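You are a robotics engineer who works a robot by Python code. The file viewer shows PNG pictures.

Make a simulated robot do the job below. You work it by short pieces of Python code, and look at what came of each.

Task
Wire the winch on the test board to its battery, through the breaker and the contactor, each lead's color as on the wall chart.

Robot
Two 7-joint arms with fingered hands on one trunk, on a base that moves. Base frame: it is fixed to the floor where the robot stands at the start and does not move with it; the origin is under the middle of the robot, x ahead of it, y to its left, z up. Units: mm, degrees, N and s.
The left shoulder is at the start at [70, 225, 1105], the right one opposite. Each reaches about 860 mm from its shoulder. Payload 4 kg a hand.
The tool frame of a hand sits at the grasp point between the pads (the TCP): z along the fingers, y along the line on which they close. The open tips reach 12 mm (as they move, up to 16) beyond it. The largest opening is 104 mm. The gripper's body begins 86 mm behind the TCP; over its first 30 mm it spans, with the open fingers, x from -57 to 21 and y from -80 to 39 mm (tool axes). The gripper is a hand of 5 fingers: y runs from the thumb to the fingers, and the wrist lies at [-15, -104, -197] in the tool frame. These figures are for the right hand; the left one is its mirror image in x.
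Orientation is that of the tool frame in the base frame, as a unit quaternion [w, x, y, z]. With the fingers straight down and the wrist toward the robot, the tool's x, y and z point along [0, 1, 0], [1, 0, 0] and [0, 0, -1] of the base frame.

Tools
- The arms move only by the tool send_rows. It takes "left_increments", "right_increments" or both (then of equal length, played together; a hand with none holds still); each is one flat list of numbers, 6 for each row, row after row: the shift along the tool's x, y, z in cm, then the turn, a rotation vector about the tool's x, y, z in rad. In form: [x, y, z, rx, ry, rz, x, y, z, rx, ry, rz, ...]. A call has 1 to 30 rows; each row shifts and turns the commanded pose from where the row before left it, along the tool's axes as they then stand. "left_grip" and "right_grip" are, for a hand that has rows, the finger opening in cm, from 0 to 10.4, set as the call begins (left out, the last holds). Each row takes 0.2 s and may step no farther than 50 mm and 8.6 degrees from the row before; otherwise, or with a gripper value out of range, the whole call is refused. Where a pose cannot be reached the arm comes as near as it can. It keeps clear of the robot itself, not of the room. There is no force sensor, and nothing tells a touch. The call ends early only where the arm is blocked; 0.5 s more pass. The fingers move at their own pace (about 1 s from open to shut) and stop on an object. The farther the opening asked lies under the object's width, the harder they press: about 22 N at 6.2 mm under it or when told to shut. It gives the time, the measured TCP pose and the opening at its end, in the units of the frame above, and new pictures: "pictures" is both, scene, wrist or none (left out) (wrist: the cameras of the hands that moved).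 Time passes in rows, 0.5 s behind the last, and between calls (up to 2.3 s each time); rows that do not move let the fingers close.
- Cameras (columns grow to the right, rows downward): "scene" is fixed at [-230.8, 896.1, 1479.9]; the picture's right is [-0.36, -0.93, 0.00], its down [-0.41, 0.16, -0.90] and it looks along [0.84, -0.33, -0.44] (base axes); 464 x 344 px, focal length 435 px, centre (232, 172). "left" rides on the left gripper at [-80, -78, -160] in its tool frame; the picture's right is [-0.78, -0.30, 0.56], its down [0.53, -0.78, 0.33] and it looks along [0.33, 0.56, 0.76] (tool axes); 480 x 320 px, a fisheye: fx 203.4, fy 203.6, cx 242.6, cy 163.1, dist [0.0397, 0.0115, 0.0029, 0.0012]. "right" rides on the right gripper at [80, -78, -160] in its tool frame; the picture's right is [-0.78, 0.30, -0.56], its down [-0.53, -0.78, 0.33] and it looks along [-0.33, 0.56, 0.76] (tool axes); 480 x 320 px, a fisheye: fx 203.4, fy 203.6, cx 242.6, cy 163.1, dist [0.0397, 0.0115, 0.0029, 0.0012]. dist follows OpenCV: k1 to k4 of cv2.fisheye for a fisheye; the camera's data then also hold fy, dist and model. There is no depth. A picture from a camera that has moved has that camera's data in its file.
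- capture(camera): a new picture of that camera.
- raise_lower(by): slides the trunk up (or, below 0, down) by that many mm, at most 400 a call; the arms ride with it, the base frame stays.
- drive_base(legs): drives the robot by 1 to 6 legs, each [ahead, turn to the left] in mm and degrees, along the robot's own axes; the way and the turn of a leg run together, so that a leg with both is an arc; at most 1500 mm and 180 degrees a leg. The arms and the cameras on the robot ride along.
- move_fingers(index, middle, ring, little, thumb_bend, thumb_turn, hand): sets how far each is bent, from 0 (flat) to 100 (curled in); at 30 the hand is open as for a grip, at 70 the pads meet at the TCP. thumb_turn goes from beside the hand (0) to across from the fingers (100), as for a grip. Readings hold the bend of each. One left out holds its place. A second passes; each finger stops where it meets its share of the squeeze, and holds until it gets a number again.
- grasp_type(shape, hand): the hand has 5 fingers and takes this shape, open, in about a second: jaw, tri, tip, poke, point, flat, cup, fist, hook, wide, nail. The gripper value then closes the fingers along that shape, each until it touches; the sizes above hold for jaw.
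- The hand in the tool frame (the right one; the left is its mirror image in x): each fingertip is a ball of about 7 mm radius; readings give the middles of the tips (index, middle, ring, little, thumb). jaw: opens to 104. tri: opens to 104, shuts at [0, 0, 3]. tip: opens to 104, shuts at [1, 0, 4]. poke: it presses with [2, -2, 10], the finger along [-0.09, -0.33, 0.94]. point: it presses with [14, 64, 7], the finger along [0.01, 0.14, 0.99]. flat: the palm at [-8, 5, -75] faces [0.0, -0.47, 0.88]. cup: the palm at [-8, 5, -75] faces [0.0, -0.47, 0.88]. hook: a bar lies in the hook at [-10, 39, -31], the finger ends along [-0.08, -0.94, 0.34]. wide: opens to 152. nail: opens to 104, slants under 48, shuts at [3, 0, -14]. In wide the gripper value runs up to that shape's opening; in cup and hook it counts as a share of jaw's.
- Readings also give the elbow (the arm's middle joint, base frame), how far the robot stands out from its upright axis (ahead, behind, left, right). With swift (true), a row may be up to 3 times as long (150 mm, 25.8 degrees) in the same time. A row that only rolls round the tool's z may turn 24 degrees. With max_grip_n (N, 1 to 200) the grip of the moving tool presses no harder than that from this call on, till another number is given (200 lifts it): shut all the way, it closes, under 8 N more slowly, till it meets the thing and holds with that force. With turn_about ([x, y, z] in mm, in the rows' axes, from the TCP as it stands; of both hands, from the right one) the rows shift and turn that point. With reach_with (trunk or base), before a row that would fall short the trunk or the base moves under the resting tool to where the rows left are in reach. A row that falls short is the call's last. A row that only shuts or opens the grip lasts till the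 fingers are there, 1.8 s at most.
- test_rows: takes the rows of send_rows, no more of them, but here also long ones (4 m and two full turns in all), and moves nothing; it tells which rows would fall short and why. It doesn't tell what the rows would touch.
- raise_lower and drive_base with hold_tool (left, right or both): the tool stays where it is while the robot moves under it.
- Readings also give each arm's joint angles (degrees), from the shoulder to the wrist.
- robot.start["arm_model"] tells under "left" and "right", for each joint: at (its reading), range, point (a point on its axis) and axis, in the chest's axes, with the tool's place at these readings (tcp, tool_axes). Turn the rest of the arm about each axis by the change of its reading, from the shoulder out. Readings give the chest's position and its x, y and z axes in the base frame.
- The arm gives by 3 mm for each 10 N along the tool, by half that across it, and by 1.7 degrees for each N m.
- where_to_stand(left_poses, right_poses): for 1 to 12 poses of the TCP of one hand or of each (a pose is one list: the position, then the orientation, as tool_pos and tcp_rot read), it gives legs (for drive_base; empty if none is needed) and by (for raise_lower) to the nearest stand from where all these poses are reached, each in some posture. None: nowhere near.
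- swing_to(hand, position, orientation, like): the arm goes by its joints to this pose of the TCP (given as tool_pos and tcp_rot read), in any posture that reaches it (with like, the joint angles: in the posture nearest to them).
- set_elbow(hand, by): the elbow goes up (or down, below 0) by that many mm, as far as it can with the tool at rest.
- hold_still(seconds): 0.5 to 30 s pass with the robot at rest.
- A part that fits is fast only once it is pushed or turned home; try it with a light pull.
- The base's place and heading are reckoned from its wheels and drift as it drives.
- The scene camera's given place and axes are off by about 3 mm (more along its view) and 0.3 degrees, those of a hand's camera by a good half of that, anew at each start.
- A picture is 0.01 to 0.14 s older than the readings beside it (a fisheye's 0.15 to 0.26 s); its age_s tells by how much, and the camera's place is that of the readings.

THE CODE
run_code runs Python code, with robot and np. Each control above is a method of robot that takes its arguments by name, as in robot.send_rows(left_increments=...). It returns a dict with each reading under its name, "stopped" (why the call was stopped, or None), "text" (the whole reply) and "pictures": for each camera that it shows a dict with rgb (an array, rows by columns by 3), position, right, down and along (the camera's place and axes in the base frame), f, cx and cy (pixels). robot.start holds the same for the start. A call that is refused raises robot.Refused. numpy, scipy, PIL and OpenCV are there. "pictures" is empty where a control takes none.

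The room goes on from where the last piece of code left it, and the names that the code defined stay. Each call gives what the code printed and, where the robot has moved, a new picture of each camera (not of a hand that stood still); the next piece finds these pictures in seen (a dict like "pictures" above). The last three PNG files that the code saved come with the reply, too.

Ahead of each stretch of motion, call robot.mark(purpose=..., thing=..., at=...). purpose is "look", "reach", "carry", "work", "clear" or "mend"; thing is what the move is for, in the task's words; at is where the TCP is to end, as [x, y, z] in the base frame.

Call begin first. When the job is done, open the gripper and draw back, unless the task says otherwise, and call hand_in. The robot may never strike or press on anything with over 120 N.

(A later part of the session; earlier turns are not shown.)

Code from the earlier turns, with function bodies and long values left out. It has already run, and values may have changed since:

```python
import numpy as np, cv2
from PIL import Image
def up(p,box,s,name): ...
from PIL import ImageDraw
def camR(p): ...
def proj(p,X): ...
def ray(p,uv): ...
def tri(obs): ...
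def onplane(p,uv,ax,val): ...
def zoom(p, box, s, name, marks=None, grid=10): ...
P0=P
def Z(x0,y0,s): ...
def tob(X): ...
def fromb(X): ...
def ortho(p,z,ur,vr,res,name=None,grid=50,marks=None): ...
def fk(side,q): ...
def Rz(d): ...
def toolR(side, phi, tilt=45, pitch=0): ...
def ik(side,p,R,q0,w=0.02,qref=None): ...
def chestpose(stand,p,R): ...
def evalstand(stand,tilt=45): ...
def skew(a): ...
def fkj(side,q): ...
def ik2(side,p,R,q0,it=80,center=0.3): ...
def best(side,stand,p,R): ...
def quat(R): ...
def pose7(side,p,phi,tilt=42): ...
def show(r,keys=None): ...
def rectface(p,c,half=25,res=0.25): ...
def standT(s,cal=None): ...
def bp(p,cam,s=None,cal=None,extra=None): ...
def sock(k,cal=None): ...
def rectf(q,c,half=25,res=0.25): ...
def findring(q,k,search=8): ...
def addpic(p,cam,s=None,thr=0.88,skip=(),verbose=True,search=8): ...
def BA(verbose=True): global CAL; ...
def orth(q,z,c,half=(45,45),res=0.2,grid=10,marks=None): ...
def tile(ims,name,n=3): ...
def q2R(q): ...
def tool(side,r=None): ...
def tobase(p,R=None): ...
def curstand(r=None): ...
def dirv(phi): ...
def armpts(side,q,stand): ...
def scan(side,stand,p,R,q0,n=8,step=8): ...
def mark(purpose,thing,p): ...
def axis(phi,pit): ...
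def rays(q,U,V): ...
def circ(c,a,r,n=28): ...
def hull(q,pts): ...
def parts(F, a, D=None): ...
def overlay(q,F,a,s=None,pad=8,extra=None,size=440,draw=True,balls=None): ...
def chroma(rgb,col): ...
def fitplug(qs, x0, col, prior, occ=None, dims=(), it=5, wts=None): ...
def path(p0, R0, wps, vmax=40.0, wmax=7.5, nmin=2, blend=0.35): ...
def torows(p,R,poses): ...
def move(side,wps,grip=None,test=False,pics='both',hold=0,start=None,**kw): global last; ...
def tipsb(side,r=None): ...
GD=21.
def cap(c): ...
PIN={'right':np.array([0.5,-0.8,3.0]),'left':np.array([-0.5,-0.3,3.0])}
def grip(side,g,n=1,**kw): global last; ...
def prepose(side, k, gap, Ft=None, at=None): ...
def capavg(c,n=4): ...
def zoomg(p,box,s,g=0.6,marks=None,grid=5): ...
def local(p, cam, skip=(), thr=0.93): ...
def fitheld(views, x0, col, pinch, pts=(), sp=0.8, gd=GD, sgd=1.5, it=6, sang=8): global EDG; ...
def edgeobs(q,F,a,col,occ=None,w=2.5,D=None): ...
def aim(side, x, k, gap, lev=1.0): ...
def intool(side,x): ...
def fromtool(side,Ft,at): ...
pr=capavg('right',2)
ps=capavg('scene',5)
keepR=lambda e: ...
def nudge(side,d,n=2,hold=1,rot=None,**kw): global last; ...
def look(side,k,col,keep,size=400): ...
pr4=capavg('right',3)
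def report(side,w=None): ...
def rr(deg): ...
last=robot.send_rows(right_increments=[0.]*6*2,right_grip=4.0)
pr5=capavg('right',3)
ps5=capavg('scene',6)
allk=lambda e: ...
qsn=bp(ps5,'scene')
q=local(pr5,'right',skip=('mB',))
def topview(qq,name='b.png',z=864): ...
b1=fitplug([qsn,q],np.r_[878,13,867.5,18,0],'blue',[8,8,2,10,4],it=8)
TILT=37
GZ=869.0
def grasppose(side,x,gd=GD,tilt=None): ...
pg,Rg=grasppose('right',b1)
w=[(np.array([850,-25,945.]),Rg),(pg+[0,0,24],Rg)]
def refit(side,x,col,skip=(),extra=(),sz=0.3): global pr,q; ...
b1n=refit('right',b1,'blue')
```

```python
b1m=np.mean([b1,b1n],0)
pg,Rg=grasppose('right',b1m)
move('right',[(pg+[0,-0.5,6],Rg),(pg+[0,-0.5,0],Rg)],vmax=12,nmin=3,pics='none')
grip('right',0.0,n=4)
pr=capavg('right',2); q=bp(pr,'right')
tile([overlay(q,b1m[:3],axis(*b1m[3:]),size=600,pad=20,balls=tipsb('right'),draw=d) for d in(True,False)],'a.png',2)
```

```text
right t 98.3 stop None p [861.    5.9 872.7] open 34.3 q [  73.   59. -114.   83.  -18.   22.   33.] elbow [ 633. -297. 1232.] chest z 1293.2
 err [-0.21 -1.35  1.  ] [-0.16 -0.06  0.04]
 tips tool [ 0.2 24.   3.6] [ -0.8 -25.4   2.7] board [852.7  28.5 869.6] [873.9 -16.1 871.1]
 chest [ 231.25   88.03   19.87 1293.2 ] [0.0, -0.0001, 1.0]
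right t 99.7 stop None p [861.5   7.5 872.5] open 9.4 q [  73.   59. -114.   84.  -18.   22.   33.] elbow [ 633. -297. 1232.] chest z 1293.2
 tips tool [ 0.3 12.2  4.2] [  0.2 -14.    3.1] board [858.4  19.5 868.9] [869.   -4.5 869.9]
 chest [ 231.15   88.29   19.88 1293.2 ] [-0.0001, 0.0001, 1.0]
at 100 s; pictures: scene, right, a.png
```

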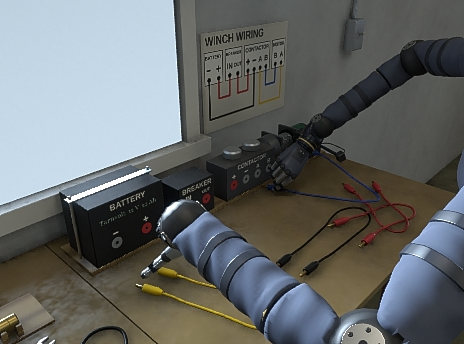

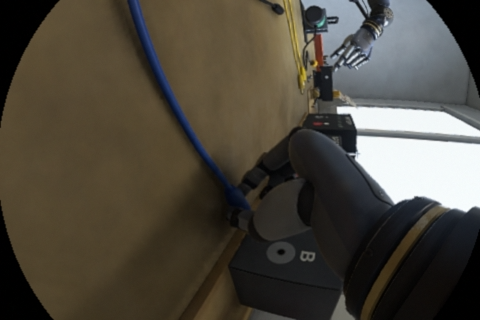

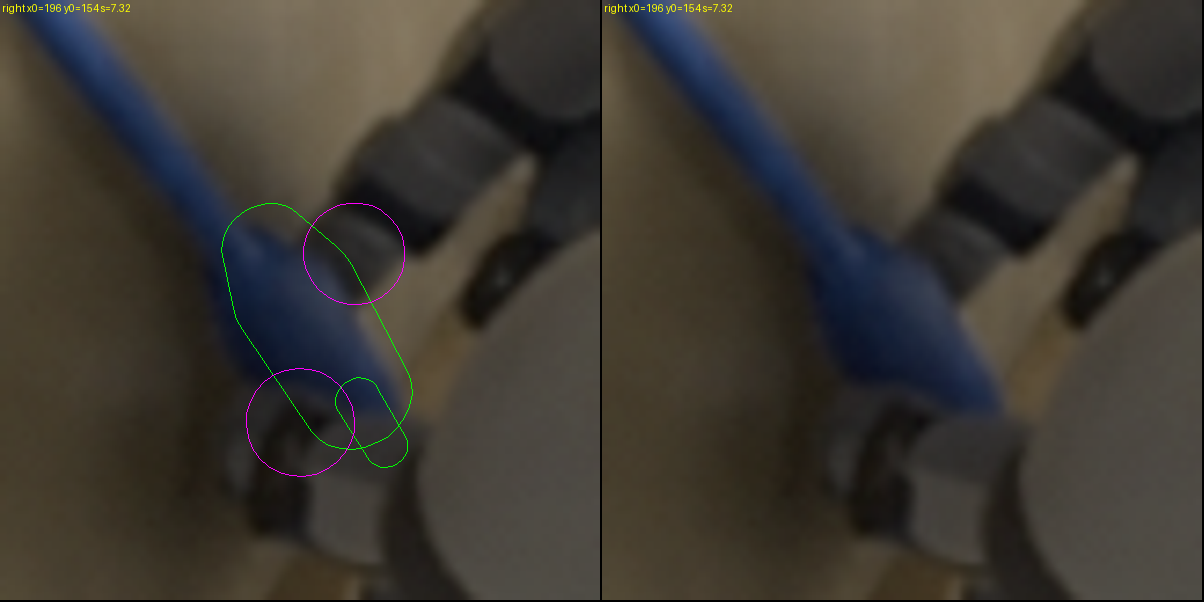

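```python
def nominal(side):
    R=toolR(side,0,TILT); s=1 if side=='right' else -1
    at=R.T@axis(2*s,1.5); return PIN[side]+R.T@np.array([0,-1.2*s,-1.7])+22.5*at,at
Ft,at=nominal('right'); pp,Rp=prepose('right','cB',9,Ft,at); p,R=tool('right')
w=[(p+[-10,-4,16],R),(pp+[-8,0,0],Rp),(pp,Rp)]
mark('carry','blue lead plug',pp)
move('right',w,vmax=15,wmax=6,hold=2,pics='none')
def measure(side,k,col,Ft,at,keep=None,skip=(),scene=True,pts=(),other=None,show=True):
    global q,qsn,pr,ps
    pr=capavg(side,2); q=local(pr,side,skip=tuple(skip)+(k,)); sh=q['position']-bp(pr,side)['position']
    xp=fromtool(side,Ft,at); xp[:3]+=sh; a=axis(*xp[3:]); pinch=xp[:3]-22.5*a
    views=[(q,keep or KEEP[side],1)]; qs=[q]
    if scene:
        ps=capavg('scene',4); qsn=bp(ps,'scene'); xf=proj(qsn,xp[:3]-9*a)[0]
        views.append((qsn,lambda e:e[:,0]<xf,1)); qs.append(qsn)
    if other is not None: views.append(other); qs.append(other[0])
    x=fitheld(views,xp,col,pinch,sp=1.2,gd=22.5,sgd=2,sang=8,pts=pts,it=8)
    s=sock(k); print('tip - socket',(x[:3]+20*axis(*x[3:])-s).round(1))
    if show:
        line=[s-[d,0,0] for d in(0,10,20,30,70,80)]
        tile([overlay(kk,x[:3],axis(*x[3:]),size=440,pad=9,extra=line,draw=d) for d in(True,False) for kk in qs],'a.png',len(qs))
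    return x
KEEP={'right':keepR}
x=measure('right','cB','blue',Ft,at,skip=('mB',))
```

```text
right t 102.2 stop None p [850.5 -11.1 915.9] open 11.6 q [  94.   62. -137.  103.  -11.  -10.   51.] elbow [ 630. -309. 1299.] chest z 1300.6
 err [-0.73 -0.89 -1.76] [-0.16  0.38  0.15]
 tips tool [ 0.3 12.2  4.2] [  0.2 -14.    3.1] board [853.1   1.  912.3] [851.7 -25.2 913.3]
 chest [ 232.98   88.43   19.87 1300.6 ] [0.0002, 0.0, 1.0]
right ['in', 'out', 'c+'] shift [ 0.18 -0.12  0.12] [ 0.02 -0.02 -0.02] rms 0.01
F [872.4 -14.  910.6] yaw,pitch [ 2.6 -2.9] tip [892.3 -13.1 909.6] +- [1.  0.6 0.6] gd 20.4 off [ 0.1 -1.9  0. ] bias [0.1  0.04] n [44, 9] res [0.34, 0.56]
tip - socket [-11.7  -1.   -3.6]
at 103 s; pictures: scene, right, a.png
```

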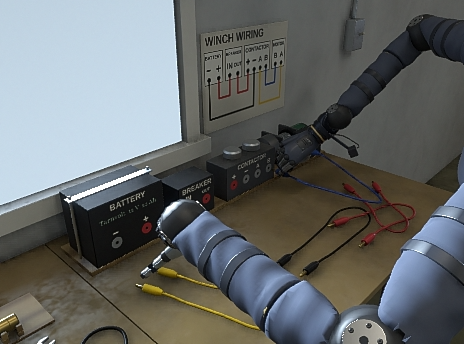

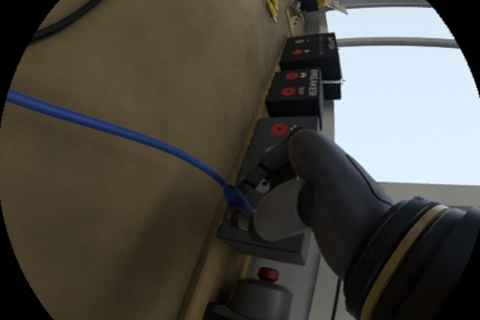

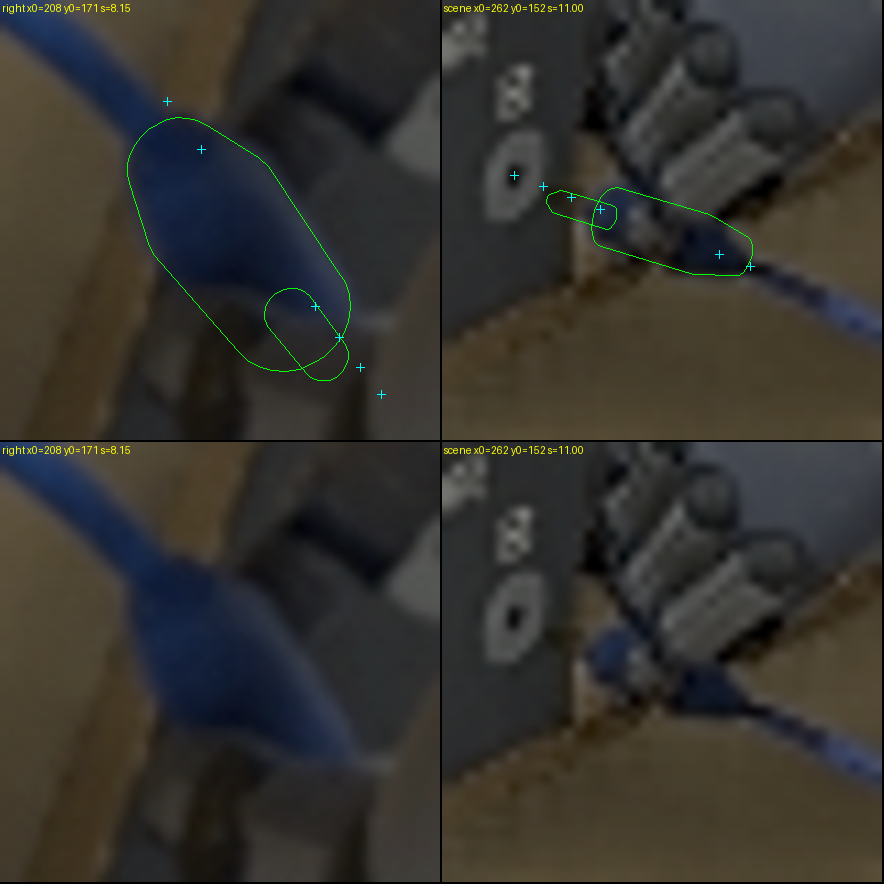

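```python
x=measure('right','cB','blue',Ft,at,skip=('mB',),show=False)
BG=P0['scene']['rgb'].astype(float)
def pinview(ps,x,k,size=480,h=9):
    qsn=bp(ps,'scene'); a=axis(*x[3:]); c=proj(qsn,x[:3]+10*a); x0,y0=int(c[0])-h,int(c[1])-h; s=size/(2*h); out=[]
    I=ps['rgb'].astype(float); 
    yel=np.clip(128+5*(((I[...,0]+I[...,1])/2-I[...,2])-((BG[...,0]+BG[...,1])/2-BG[...,2])),0,255)
    for A,mk in((np.clip(255*(I/255)**.5*1.2,0,255),0),(np.clip(255*(I/255)**.5*1.2,0,255),1),(np.dstack([yel]*3),1)):
        im=Image.fromarray(A.astype(np.uint8)).crop((x0,y0,x0+2*h,y0+2*h)).resize((size,size),Image.BICUBIC); d=ImageDraw.Draw(im)
        f=lambda w:[((u-x0+.5)*s,(v-y0+.5)*s) for u,v in w]
        if mk:
            for pp in parts(x[:3],a)[:2]:
                w=f(hull(qsn,pp)[0]); d.line(w+w[:1],fill=(0,255,0))
            d.line(f(proj(qsn,[sock(k),sock(k)-[60,0,0]])),fill='cyan')
        for i in range(x0,x0+2*h,2): d.text(((i-x0+.5)*s-8,0),str(i),fill='yellow')
        for i in range(y0,y0+2*h,2): d.text((0,(i-y0+.5)*s-5),str(i),fill='yellow')
        out.append(np.array(im))
    return out
tile(pinview(ps,x,'cB',440)+[overlay(q,x[:3],axis(*x[3:]),size=440,pad=6,draw=d) for d in(True,False)],'a.png',3)
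```

```text
right ['bat-', 'in', 'out', 'c+'] shift [ 0.25 -0.32  0.22] [-0.03 -0.03  0.  ] rms 0.02
F [872.8 -14.1 910.8] yaw,pitch [ 2.4 -2.4] tip [892.7 -13.3 910. ] +- [1.  0.6 0.6] gd 20.7 off [ 0.1 -1.7  0. ] bias [0.17 0.02] n [45, 9] res [0.36, 0.45]
tip - socket [-11.3  -1.2  -3.2]
at 106 s; pictures: a.png
```

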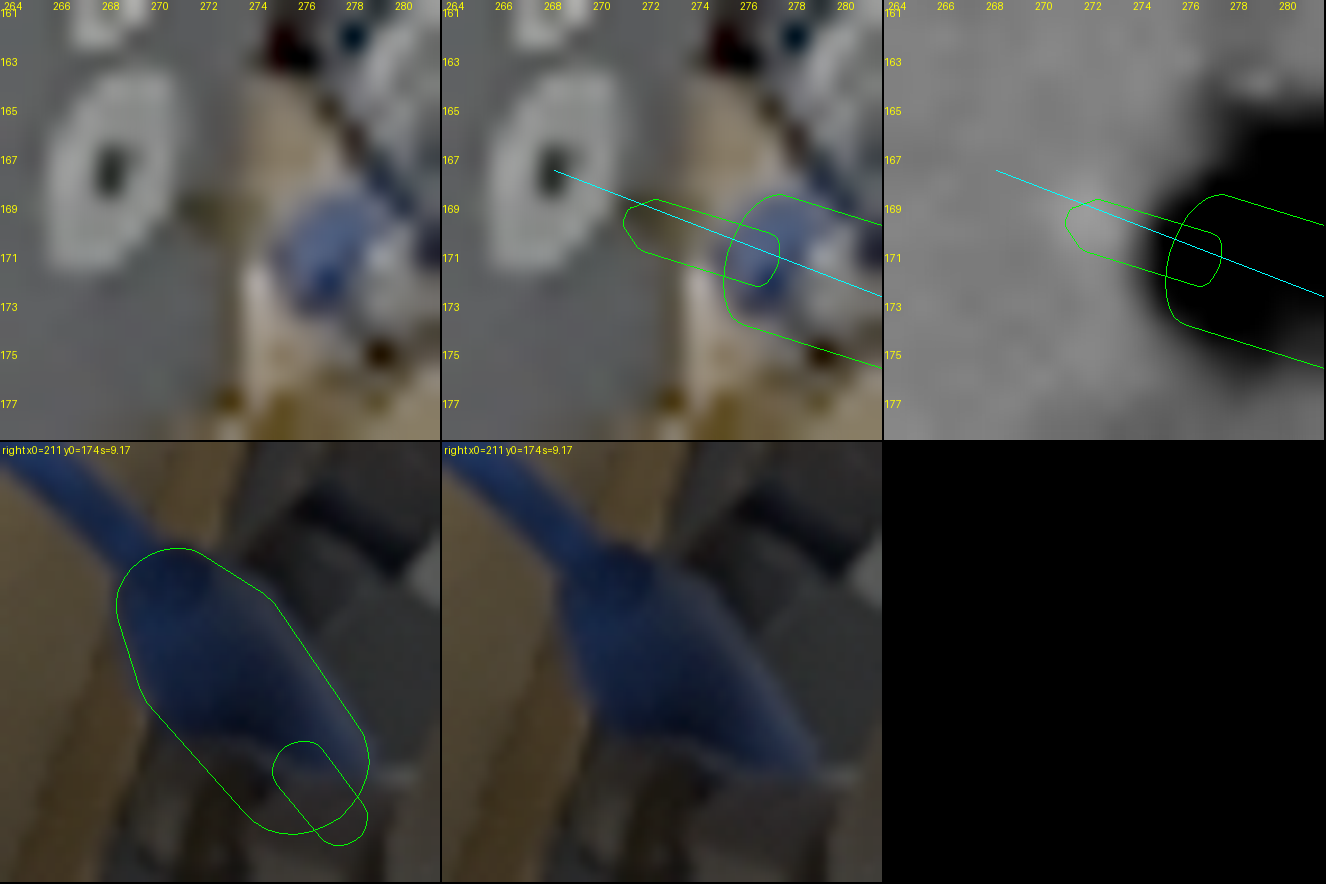

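```python
qsn=bp(ps,'scene')
x=measure('right','cB','blue',Ft,at,skip=('mB',),show=False,pts=[(qsn,20,(270.7,168.8),0.25)])
Ft,at=intool('right',x)
w=[aim('right',x,'cB',3)]
move('right',w,vmax=6,wmax=2,pics='none',hold=2)
x=measure('right','cB','blue',Ft,at,skip=('mB',),show=False)
tile(pinview(ps,x,'cB',440)+[overlay(q,x[:3],axis(*x[3:]),size=440,pad=6,draw=d) for d in(True,False)],'a.png',3)
```

```text
right ['bat-', 'in', 'out', 'c+'] shift [ 0.21 -0.3   0.2 ] [-0.03 -0.03  0.  ] rms 0.02
F [874.2 -14.  910.9] yaw,pitch [ 0.3 -0.7] tip [894.2 -13.9 910.6] +- [0.9 0.6 0.5] gd 22.2 off [-0.  -0.8 -0.5] bias [ 0.22 -0.06] n [47, 10] res [0.28, 0.59, 1.13]
tip - socket [-9.8 -1.8 -2.6]
right t 110.4 stop None p [858.1 -10.  919.1] open 10.8 q [  94.   61. -136.  103.  -11.  -11.   51.] elbow [ 634. -309. 1298.] chest z 1300.6
 err [ 0.77 -0.94  1.15] [ 0.01  0.02 -0.25]
 tips tool [ 0.3 12.2  4.2] [  0.5 -12.9   3.3] board [860.8   2.1 915.5] [859.1 -23.  916.2]
 chest [ 232.89   88.47   19.87 1300.6 ] [0.0002, 0.0, 1.0]
right ['in', 'out', 'c+'] shift [-0.54 -0.12  0.  ] [-0.07 -0.03 -0.04] rms 0.03
F [880.2 -13.  912.5] yaw,pitch [ 0.7 -1.6] tip [900.2 -12.7 912. ] +- [1.1 0.6 0.5] gd 21.5 off [-0.  -0.1 -1.2] bias [0.22 0.02] n [62, 9] res [0.31, 0.53]
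tip - socket [-3.8 -0.7 -1.2]
at 111 s; pictures: scene, right, a.png
```

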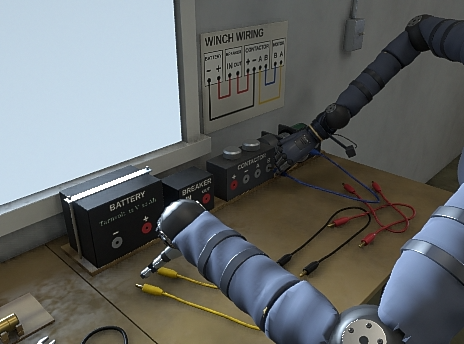

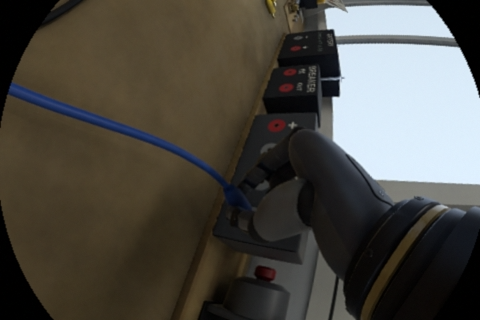

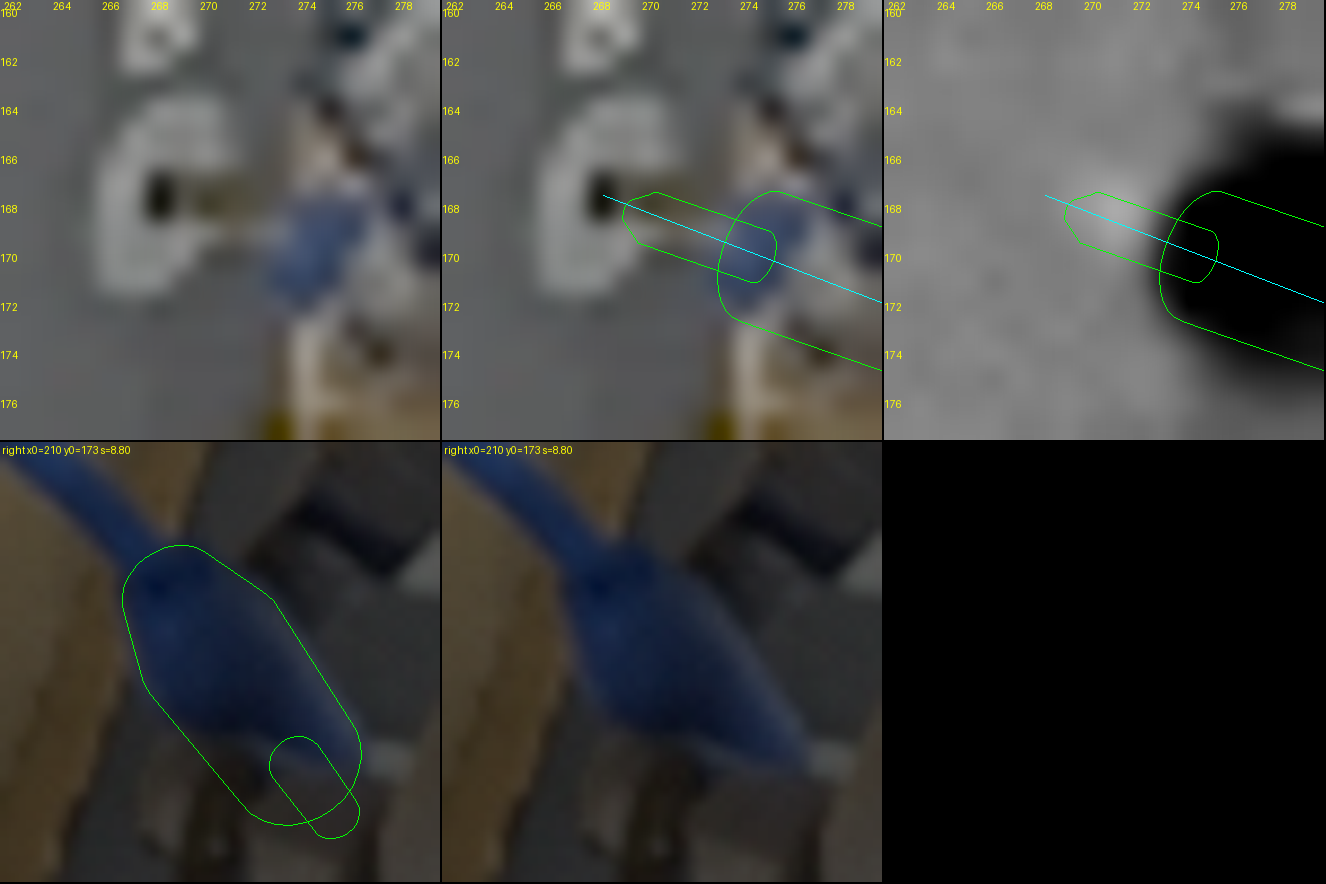

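```python
p0,R=tool('right'); gap=3.3
mark('work','blue lead plug into contactor B',p0+[gap+14,0,0])
Ft,at=intool('right',x)
nudge('right',[gap+10,0.7,0.2],n=4); print('depth',tool('right')[0][0]-p0[0]-gap)
nudge('right',[9,0,-1.0],n=3); print('depth',tool('right')[0][0]-p0[0]-gap)
x=look('right','cB','blue',keepR)
```

```text
right t 112.8 stop None p [869.3  -9.4 919.5] open 11.1 q [  93.   60. -135.  100.  -11.   -9.   52.] elbow [ 635. -301. 1297.] chest z 1300.6
 tips tool [ 2.5 12.3  3.9] [  1.5 -12.7   2.5] board [870.1   2.9 914.8] [869.  -22.1 916.6]
 chest [ 232.41   88.15   19.86 1300.6 ] [-0.0001, -0.0004, 1.0]
depth 7.912567278102142
right t 113.8 stop None p [874.4  -9.6 917.8] open 10.3 q [  93.   59. -135.   98.  -10.   -8.   52.] elbow [ 640. -297. 1296.] chest z 1299.0
 tips tool [ 2.5 12.3  3.9] [  1.5 -12.7   2.5] board [875.1   2.7 913.1] [874.2 -22.3 914.9]
 chest [ 231.32   88.65   19.87 1299.  ] [-0.0013, -0.0006, 1.0]
depth 13.017381518371689
right ['in', 'out', 'c+', 'c-'] shift [-0.62 -0.73 -1.17] [-0.05  0.05 -0.02] rms 0.03
F [895.3 -12.1 913.4] yaw,pitch [0.1 0.4] tip [915.3 -12.  913.5] +- [0.9 0.7 0.6] gd 15.3 off [-0. -0.  0.] bias [0.24] n [69] res [0.33]
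at 115 s; pictures: scene, right, a.png
```

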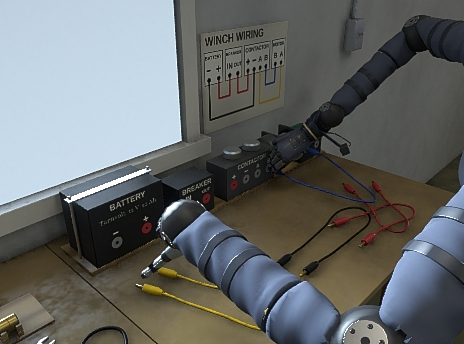

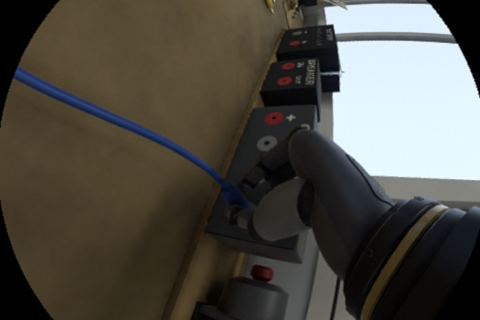

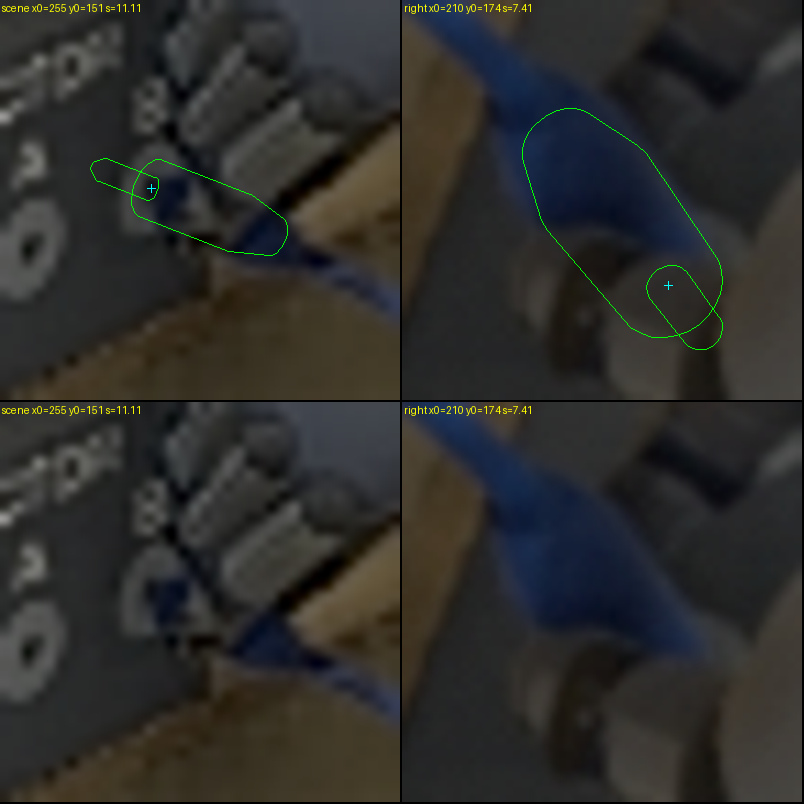

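```python
nudge('right',[8,0,-2.2],n=3); print('depth',tool('right')[0][0]-p0[0]-gap)
x=look('right','cB','blue',keepR)
```

```text
right t 117.7 stop None p [877.1  -7.4 917.9] open 10.9 q [  92.   59. -134.   97.  -10.   -7.   52.] elbow [ 638. -294. 1294.] chest z 1299.9
 tips tool [ 2.2 11.4  4.1] [  3.2 -13.5   3. ] board [878.1   4.  913.3] [875.7 -20.9 913.6]
 chest [ 227.75   86.9    19.86 1299.9 ] [-0.003, -0.0015, 1.0]
depth 15.687817444773327
right ['in', 'out', 'c+', 'c-'] shift [-0.59  0.82  0.08] [-0.04 -0.   -0.  ] rms 0.03
F [895.  -12.4 913.4] yaw,pitch [-0.1  1.3] tip [915.  -12.4 913.8] +- [0.9 0.7 0.7] gd 15.0 off [ 0.  -0.3 -0.2] bias [0.09] n [73] res [0.23]
at 118 s; pictures: scene, a.png
```

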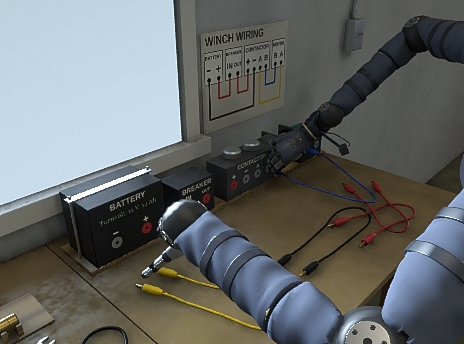

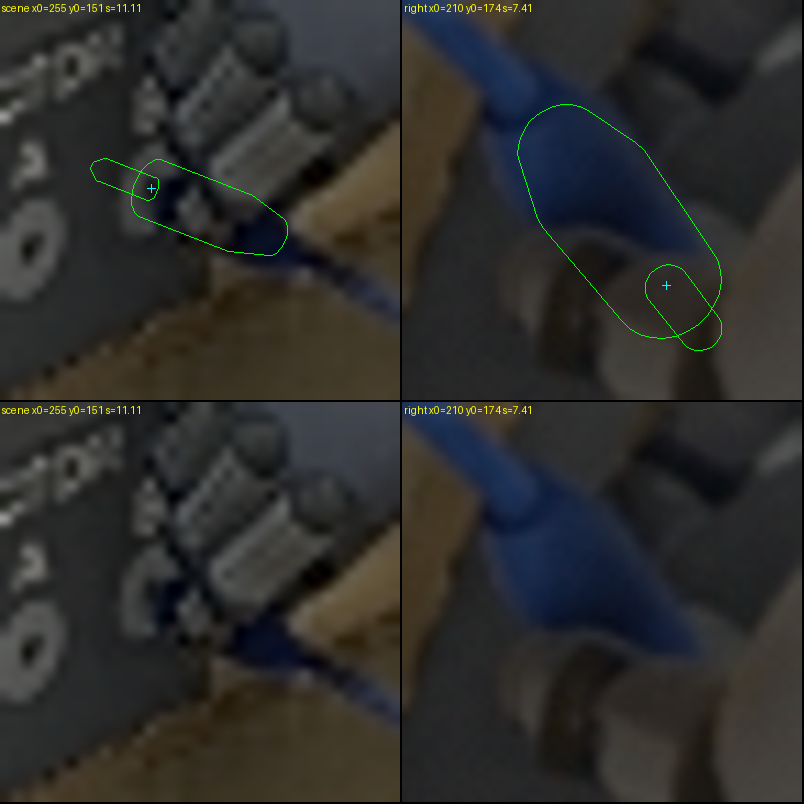

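```python
nudge('right',[-18.5,0,3.6],n=4); print('depth',tool('right')[0][0]-p0[0]-gap)
x=look('right','cB','blue',keepR)
```

```text
right t 121.9 stop None p [870.6 -10.9 920. ] open 10.4 q [  93.   60. -135.  100.  -10.  -10.   51.] elbow [ 636. -302. 1296.] chest z 1300.2
 tips tool [ 1.6 10.4  4. ] [ -0.3 -14.2   3.7] board [872.1  -0.6 915.8] [872.4 -25.2 917.2]
 chest [ 233.32   87.72   19.88 1300.2 ] [0.0007, 0.0005, 1.0]
depth 9.205240755259592
right ['in', 'out', 'c+', 'c-'] shift [-0.1   0.59 -0.15] [ 0.02 -0.03 -0.07] rms 0.03
F [896.5 -11.7 913.1] yaw,pitch [ 1.7 -0.4] tip [916.5 -11.1 912.9] +- [1.2 0.9 0.8] gd 16.5 off [ 0.  -0.1 -0. ] bias [0.13] n [60] res [0.48]
at 123 s; pictures: scene, right, left, a.png
```

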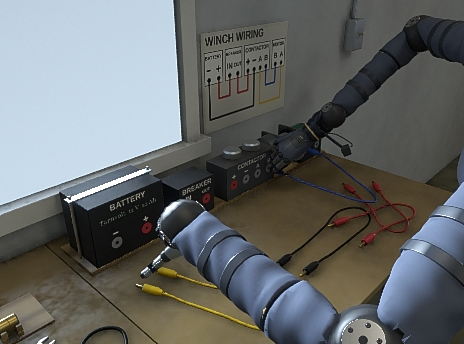

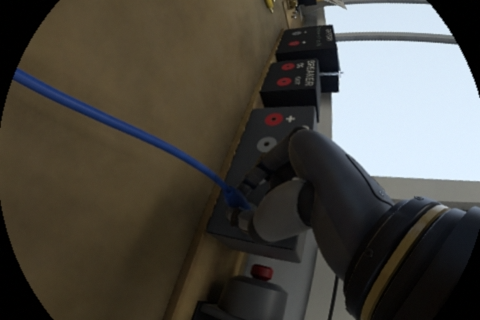

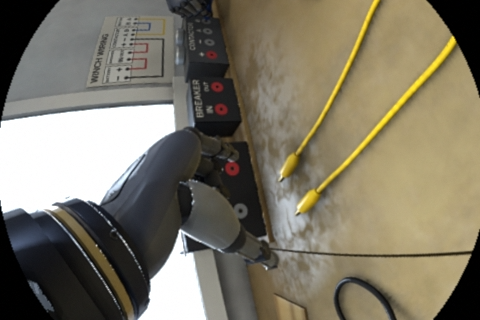

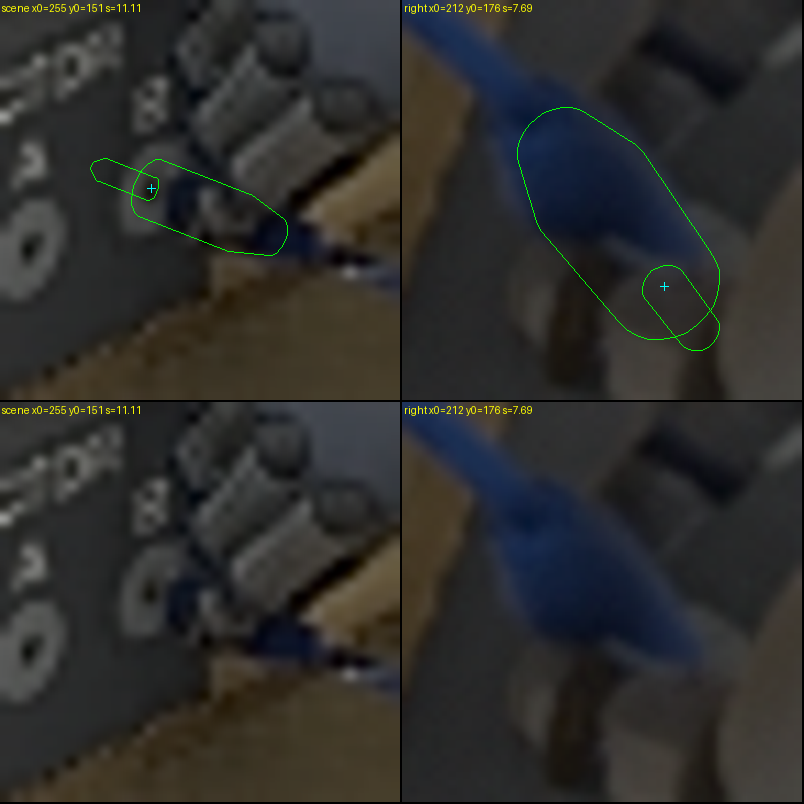

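```python
mark('work','blue lead plug into contactor B',p0+[gap+14,0,0])
nudge('right',[15,0,-2.8],n=4); print('depth',tool('right')[0][0]-p0[0]-gap)
def release(side,k,col,thing,up=(-20,0,34),g=3.6,skip=()):
    global last,q,qsn
    p,R=tool(side); mark('clear',thing,p+up)
    rows=[0.]*6+torows(p,R,[(p+np.array(d),R) for d in([-4,0,1],[-9,0,5],np.array(up)*[.75,.5,.5],np.array(up)*[.95,.9,.88],up,up)])
    last=robot.send_rows(**{side+'_increments':rows,side+'_grip':g}); report(side)
    return check(side,k,col,skip)
def check(side,k,col,skip=(),scene=True):
    global q,qsn,ps,pr
    pr=capavg(side,2); q=local(pr,side,skip=tuple(skip)+(k,)); s=sock(k); vs=[(q,allk,1)]
    if scene: ps=capavg('scene',4); qsn=bp(ps,'scene'); vs.append((qsn,allk,1))
    x=fitheld(vs,np.r_[s-[6,0,0],0,0],col,s-[24,0,0],sp=1,gd=18,sgd=8,sang=3)
    tile([overlay(v[0],x[:3],axis(*x[3:]),size=440,pad=8,extra=[s],draw=d) for d in(True,False) for v in vs],'a.png',len(vs)); return x
x=release('right','cB','blue','blue lead plug',skip=('mB',))
topview(qsn)
```

```text
right t 123.7 stop None p [875.8  -7.9 917.5] open 10.7 q [  92.   59. -134.   98.  -10.   -7.   51.] elbow [ 639. -301. 1290.] chest z 1299.4
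 tips tool [ 1.3 10.8  4.7] [  2.9 -13.5   2.6] board [877.9   2.8 912.9] [874.4 -21.4 913.7]
 chest [ 228.48   88.     19.86 1299.4 ] [-0.0025, -0.0009, 1.0]
depth 14.35870078222224
right t 126.2 stop None p [864.8 -10.7 950. ] open 36.3 q [ 103.   61. -142.  105.   -6.  -10.   49.] elbow [ 633. -308. 1321.] chest z 1300.5
 tips tool [-0.1 26.3  3.7] [  1.  -26.4   2.9] board [868.2  15.5 947. ] [864.5 -37.1 947.1]
 chest [ 233.     87.76   19.87 1300.5 ] [0.0002, 0.0001, 1.0]
right ['in', 'out', 'c+', 'c-'] shift [0.12 0.12 0.74] [-0.01 -0.07 -0.02] rms 0.05
F [896.4 -12.1 912.2] yaw,pitch [ 0.9 -0.1] tip [916.4 -11.8 912.2] +- [0.3 0.3 0.4] gd 16.4 off [ 0.  -0.3 -1. ] bias [ 0.18 -0.03] n [100, 38] res [0.27, 0.2]
at 127 s; pictures: scene, right, a.png, b.png
```

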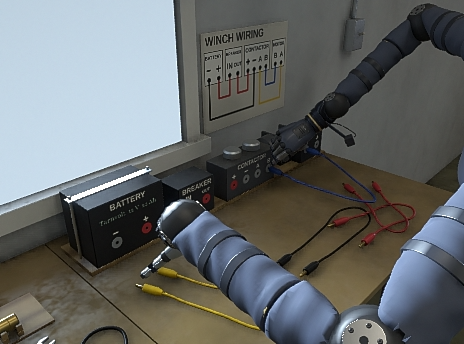

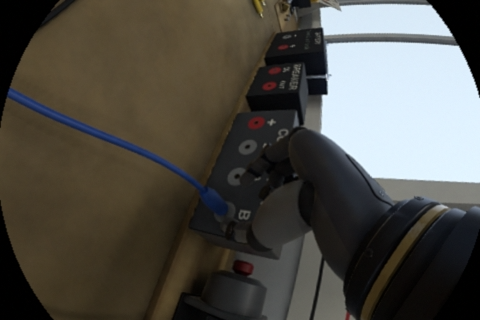

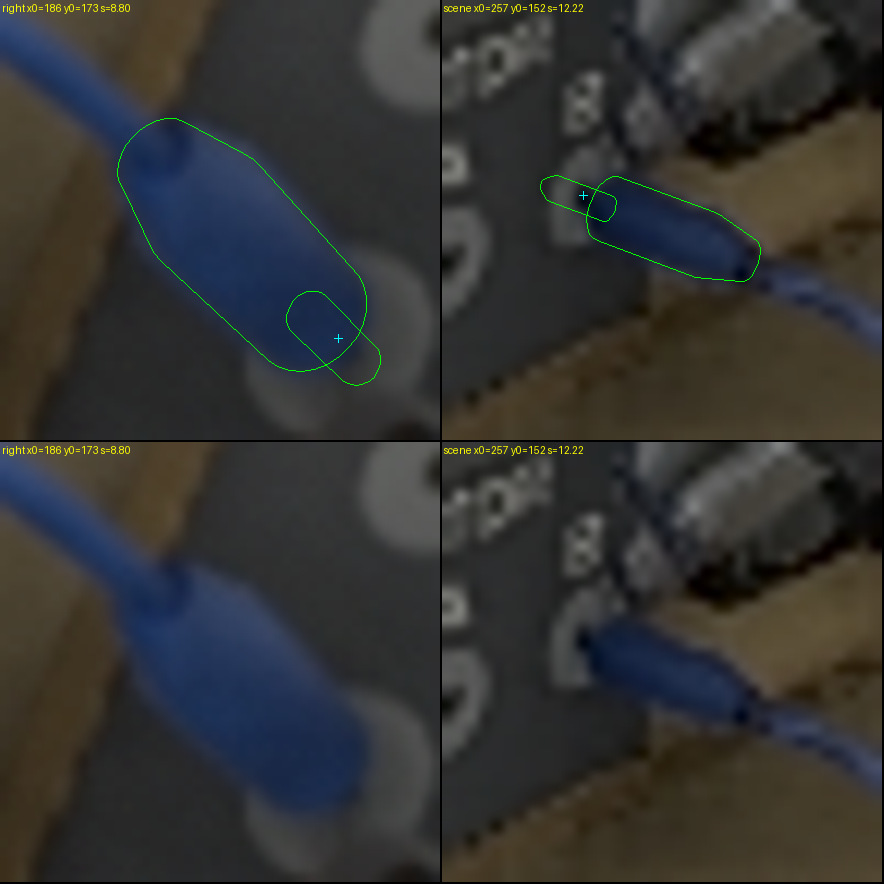

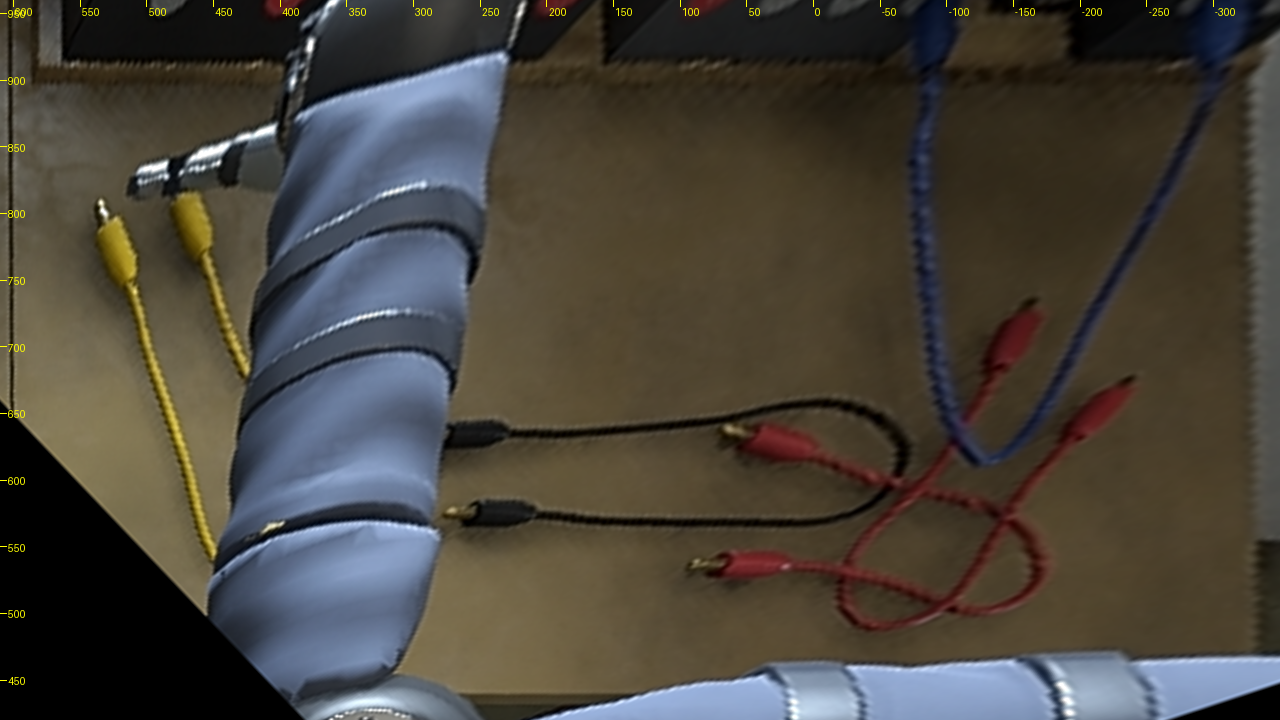

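```python
pr6=capavg('right',4); q=local(pr6,'right',skip=('cB','mB')); q5=local(pr5,'right',skip=('mB',))
G_=lambda im,g=.5:np.clip(255*(im/255.)**g*1.1,0,255).astype(np.uint8)
ims=[G_(rectf(q,sock(k),20,0.1)) for k in('c-','cA','cB')]+[G_(rectf(bp(pr4,'right'),sock('mA'),20,0.1)),G_(rectf(q5,sock('mA'),20,0.1)),G_(rectf(q5,sock('mB'),20,0.1))]
tile(ims,'a.png',3)
def axial(qq,k,col,keep=allk):
    s=sock(k); return fitplug([qq],np.r_[s-[7,0,0.5],0,0],col,[5,.1,.5,.3,.5],it=6)
for qq,k in((q,'cB'),(q5,'mB'),(bp(ps,'scene'),'cB'),(bp(ps5,'scene'),'mB')): axial(qq,k,'blue')
```

```text
right ['out', 'c+', 'c-'] shift [-0.07  0.13  0.59] [-0.05 -0.05  0.01] rms 0.04
right ['c-', 'cA', 'cB', 'mA'] shift [ 0.48  0.92 -0.32] [0.   0.02 0.02] rms 0.03
fit [897.2  -12.1  911.89   0.63   0.26   0.19] n [100] rms [0.09]
fit [ 897.97 -207.05  912.36    0.28   -0.28    0.22] n [98] rms [0.23]
fit [894.15 -12.07 912.43  -0.03   0.12  -0.05] n [39] rms [0.07]
fit [ 895.53 -207.03  912.55   -0.01    0.01   -0.02] n [35] rms [0.15]
at 129 s; pictures: a.png
```

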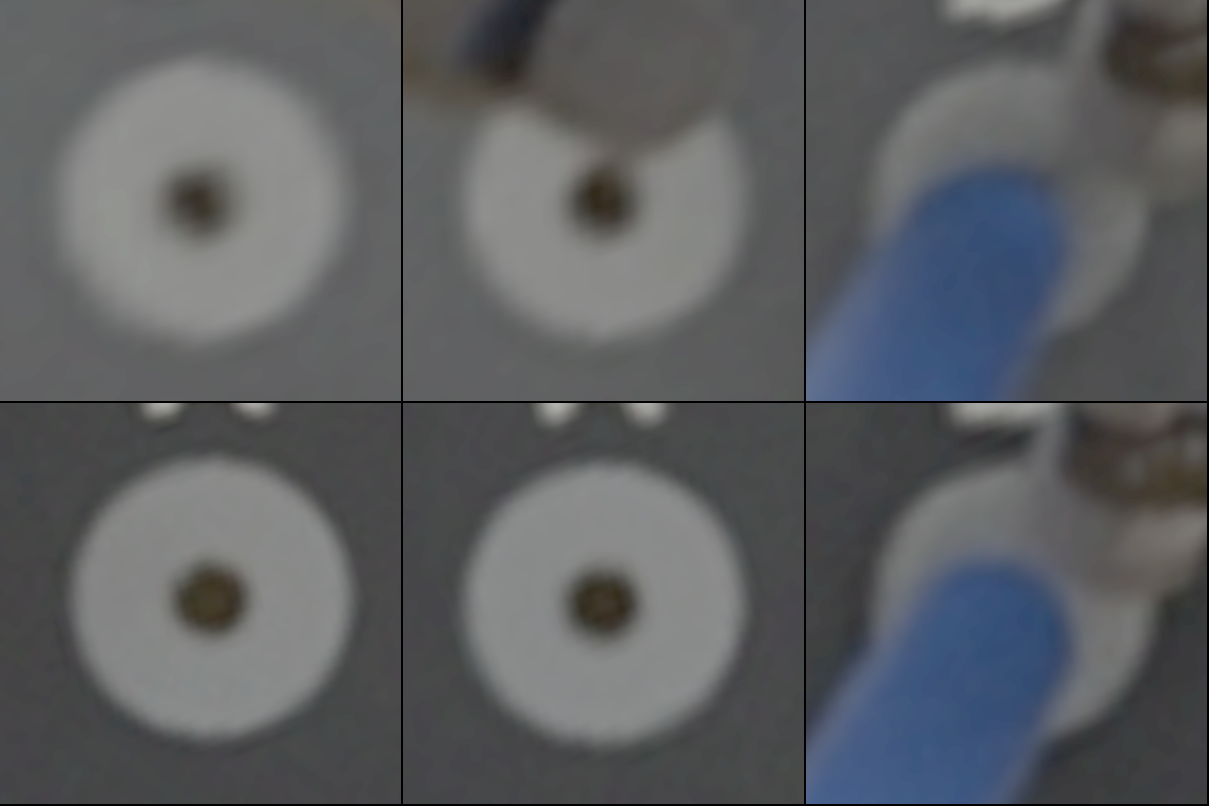

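```python
addpic(pr6,'right',thr=0.96,skip=('cB','mB','cA')); 
qsn=bp(ps,'scene')
rb2=fitplug([qsn,bp(P0['right'],'right',0),bp(P0['left'],'left',0)],[658,-214,867.2,-45,0],'red',[6,6,1,8,2],it=7)
tile([overlay(kk,rb2[:3],axis(*rb2[3:]),size=400) for kk in(qsn,bp(P0['right'],'right',0))],'b.png',2)
pg,Rg=grasppose('right',rb2); p,R=tool('right')
w=[(np.array([800,-60,975.]),toolR('right',-12,TILT)),(pg+[5,5,85],Rg),(pg+[0,0,32],Rg)]
move('right',w,test=True,vmax=35,blend=0.5)
```

```text
right out(-1.0,-0.7;0.96) c+(-0.5,-0.7;0.99) c-(-0.6,-0.8;0.98)
fit [ 655.91 -213.16  868.45  -45.1    -3.04   -0.17   -0.12   -0.1 ] n [29, 40, 31] rms [0.08, 0.09, 0.1]
12 rows; every row is in reach
right fingertips at the last pose, as now bent (base frame): [[679.0, 114.0, 900.0], [647.0, 94.0, 946.0], [653.0, 89.0, 963.0], [658.0, 86.0, 974.0], [660.0, 66.0, 900.0]]
at 131 s; pictures: scene, b.png
```

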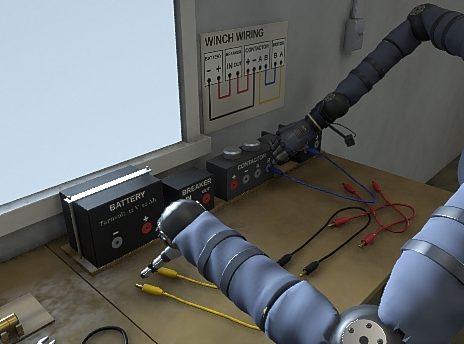

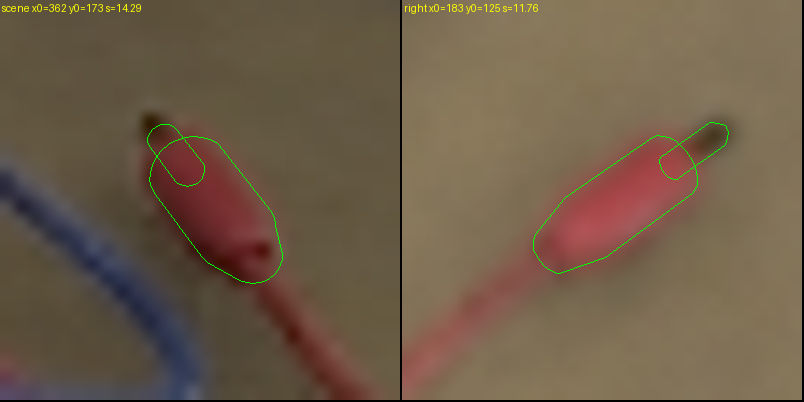

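```python
mark('reach','red lead plug',pg)
move('right',w,grip=3.0,vmax=35,blend=0.5,hold=1,pics='none')
rb2n=refit('right',rb2,'red')
qsn=bp(capavg('scene',3),'scene')
ql_=local(pr,'right',skip=('cB','mB'))
for k in('cB','mB'): axial(ql_,k,'blue')
zoom(pr,(0,0,480,320),3,'b.png',grid=20)
```

```text
right t 134.6 stop None p [ 641.1 -196.4  903.1] open 28.5 q [  61.   93. -132.  136.  -35.  -60.   71.] elbow [ 478. -413. 1292.] chest z 1302.9
 err [ 0.58  0.44 -0.6 ] [ 0.32 -0.02  0.  ]
 tips tool [ 0.  21.8  4.3] [ -0.5 -23.    3.5] board [ 658.4 -182.9  899.7] [ 626.6 -214.4  900.5]
 chest [ 233.17   88.35   19.87 1302.9 ] [0.0, 0.0, 1.0]
fit [ 657.24 -215.68  867.19  -43.44   -3.45    0.01] n [99] rms [0.15]
right ['c+', 'c-', 'cA'] shift [-0.28 -0.05 -0.  ] [-0.02  0.    0.04] rms 0.04
fit [895.17 -12.07 913.15   0.01  -0.03  -0.19] n [34] rms [0.11]
fit [ 891.95 -207.07  916.34    0.19   -0.48   -1.46] n [19] rms [0.19]
at 136 s; pictures: scene, right, a.png, b.png
```

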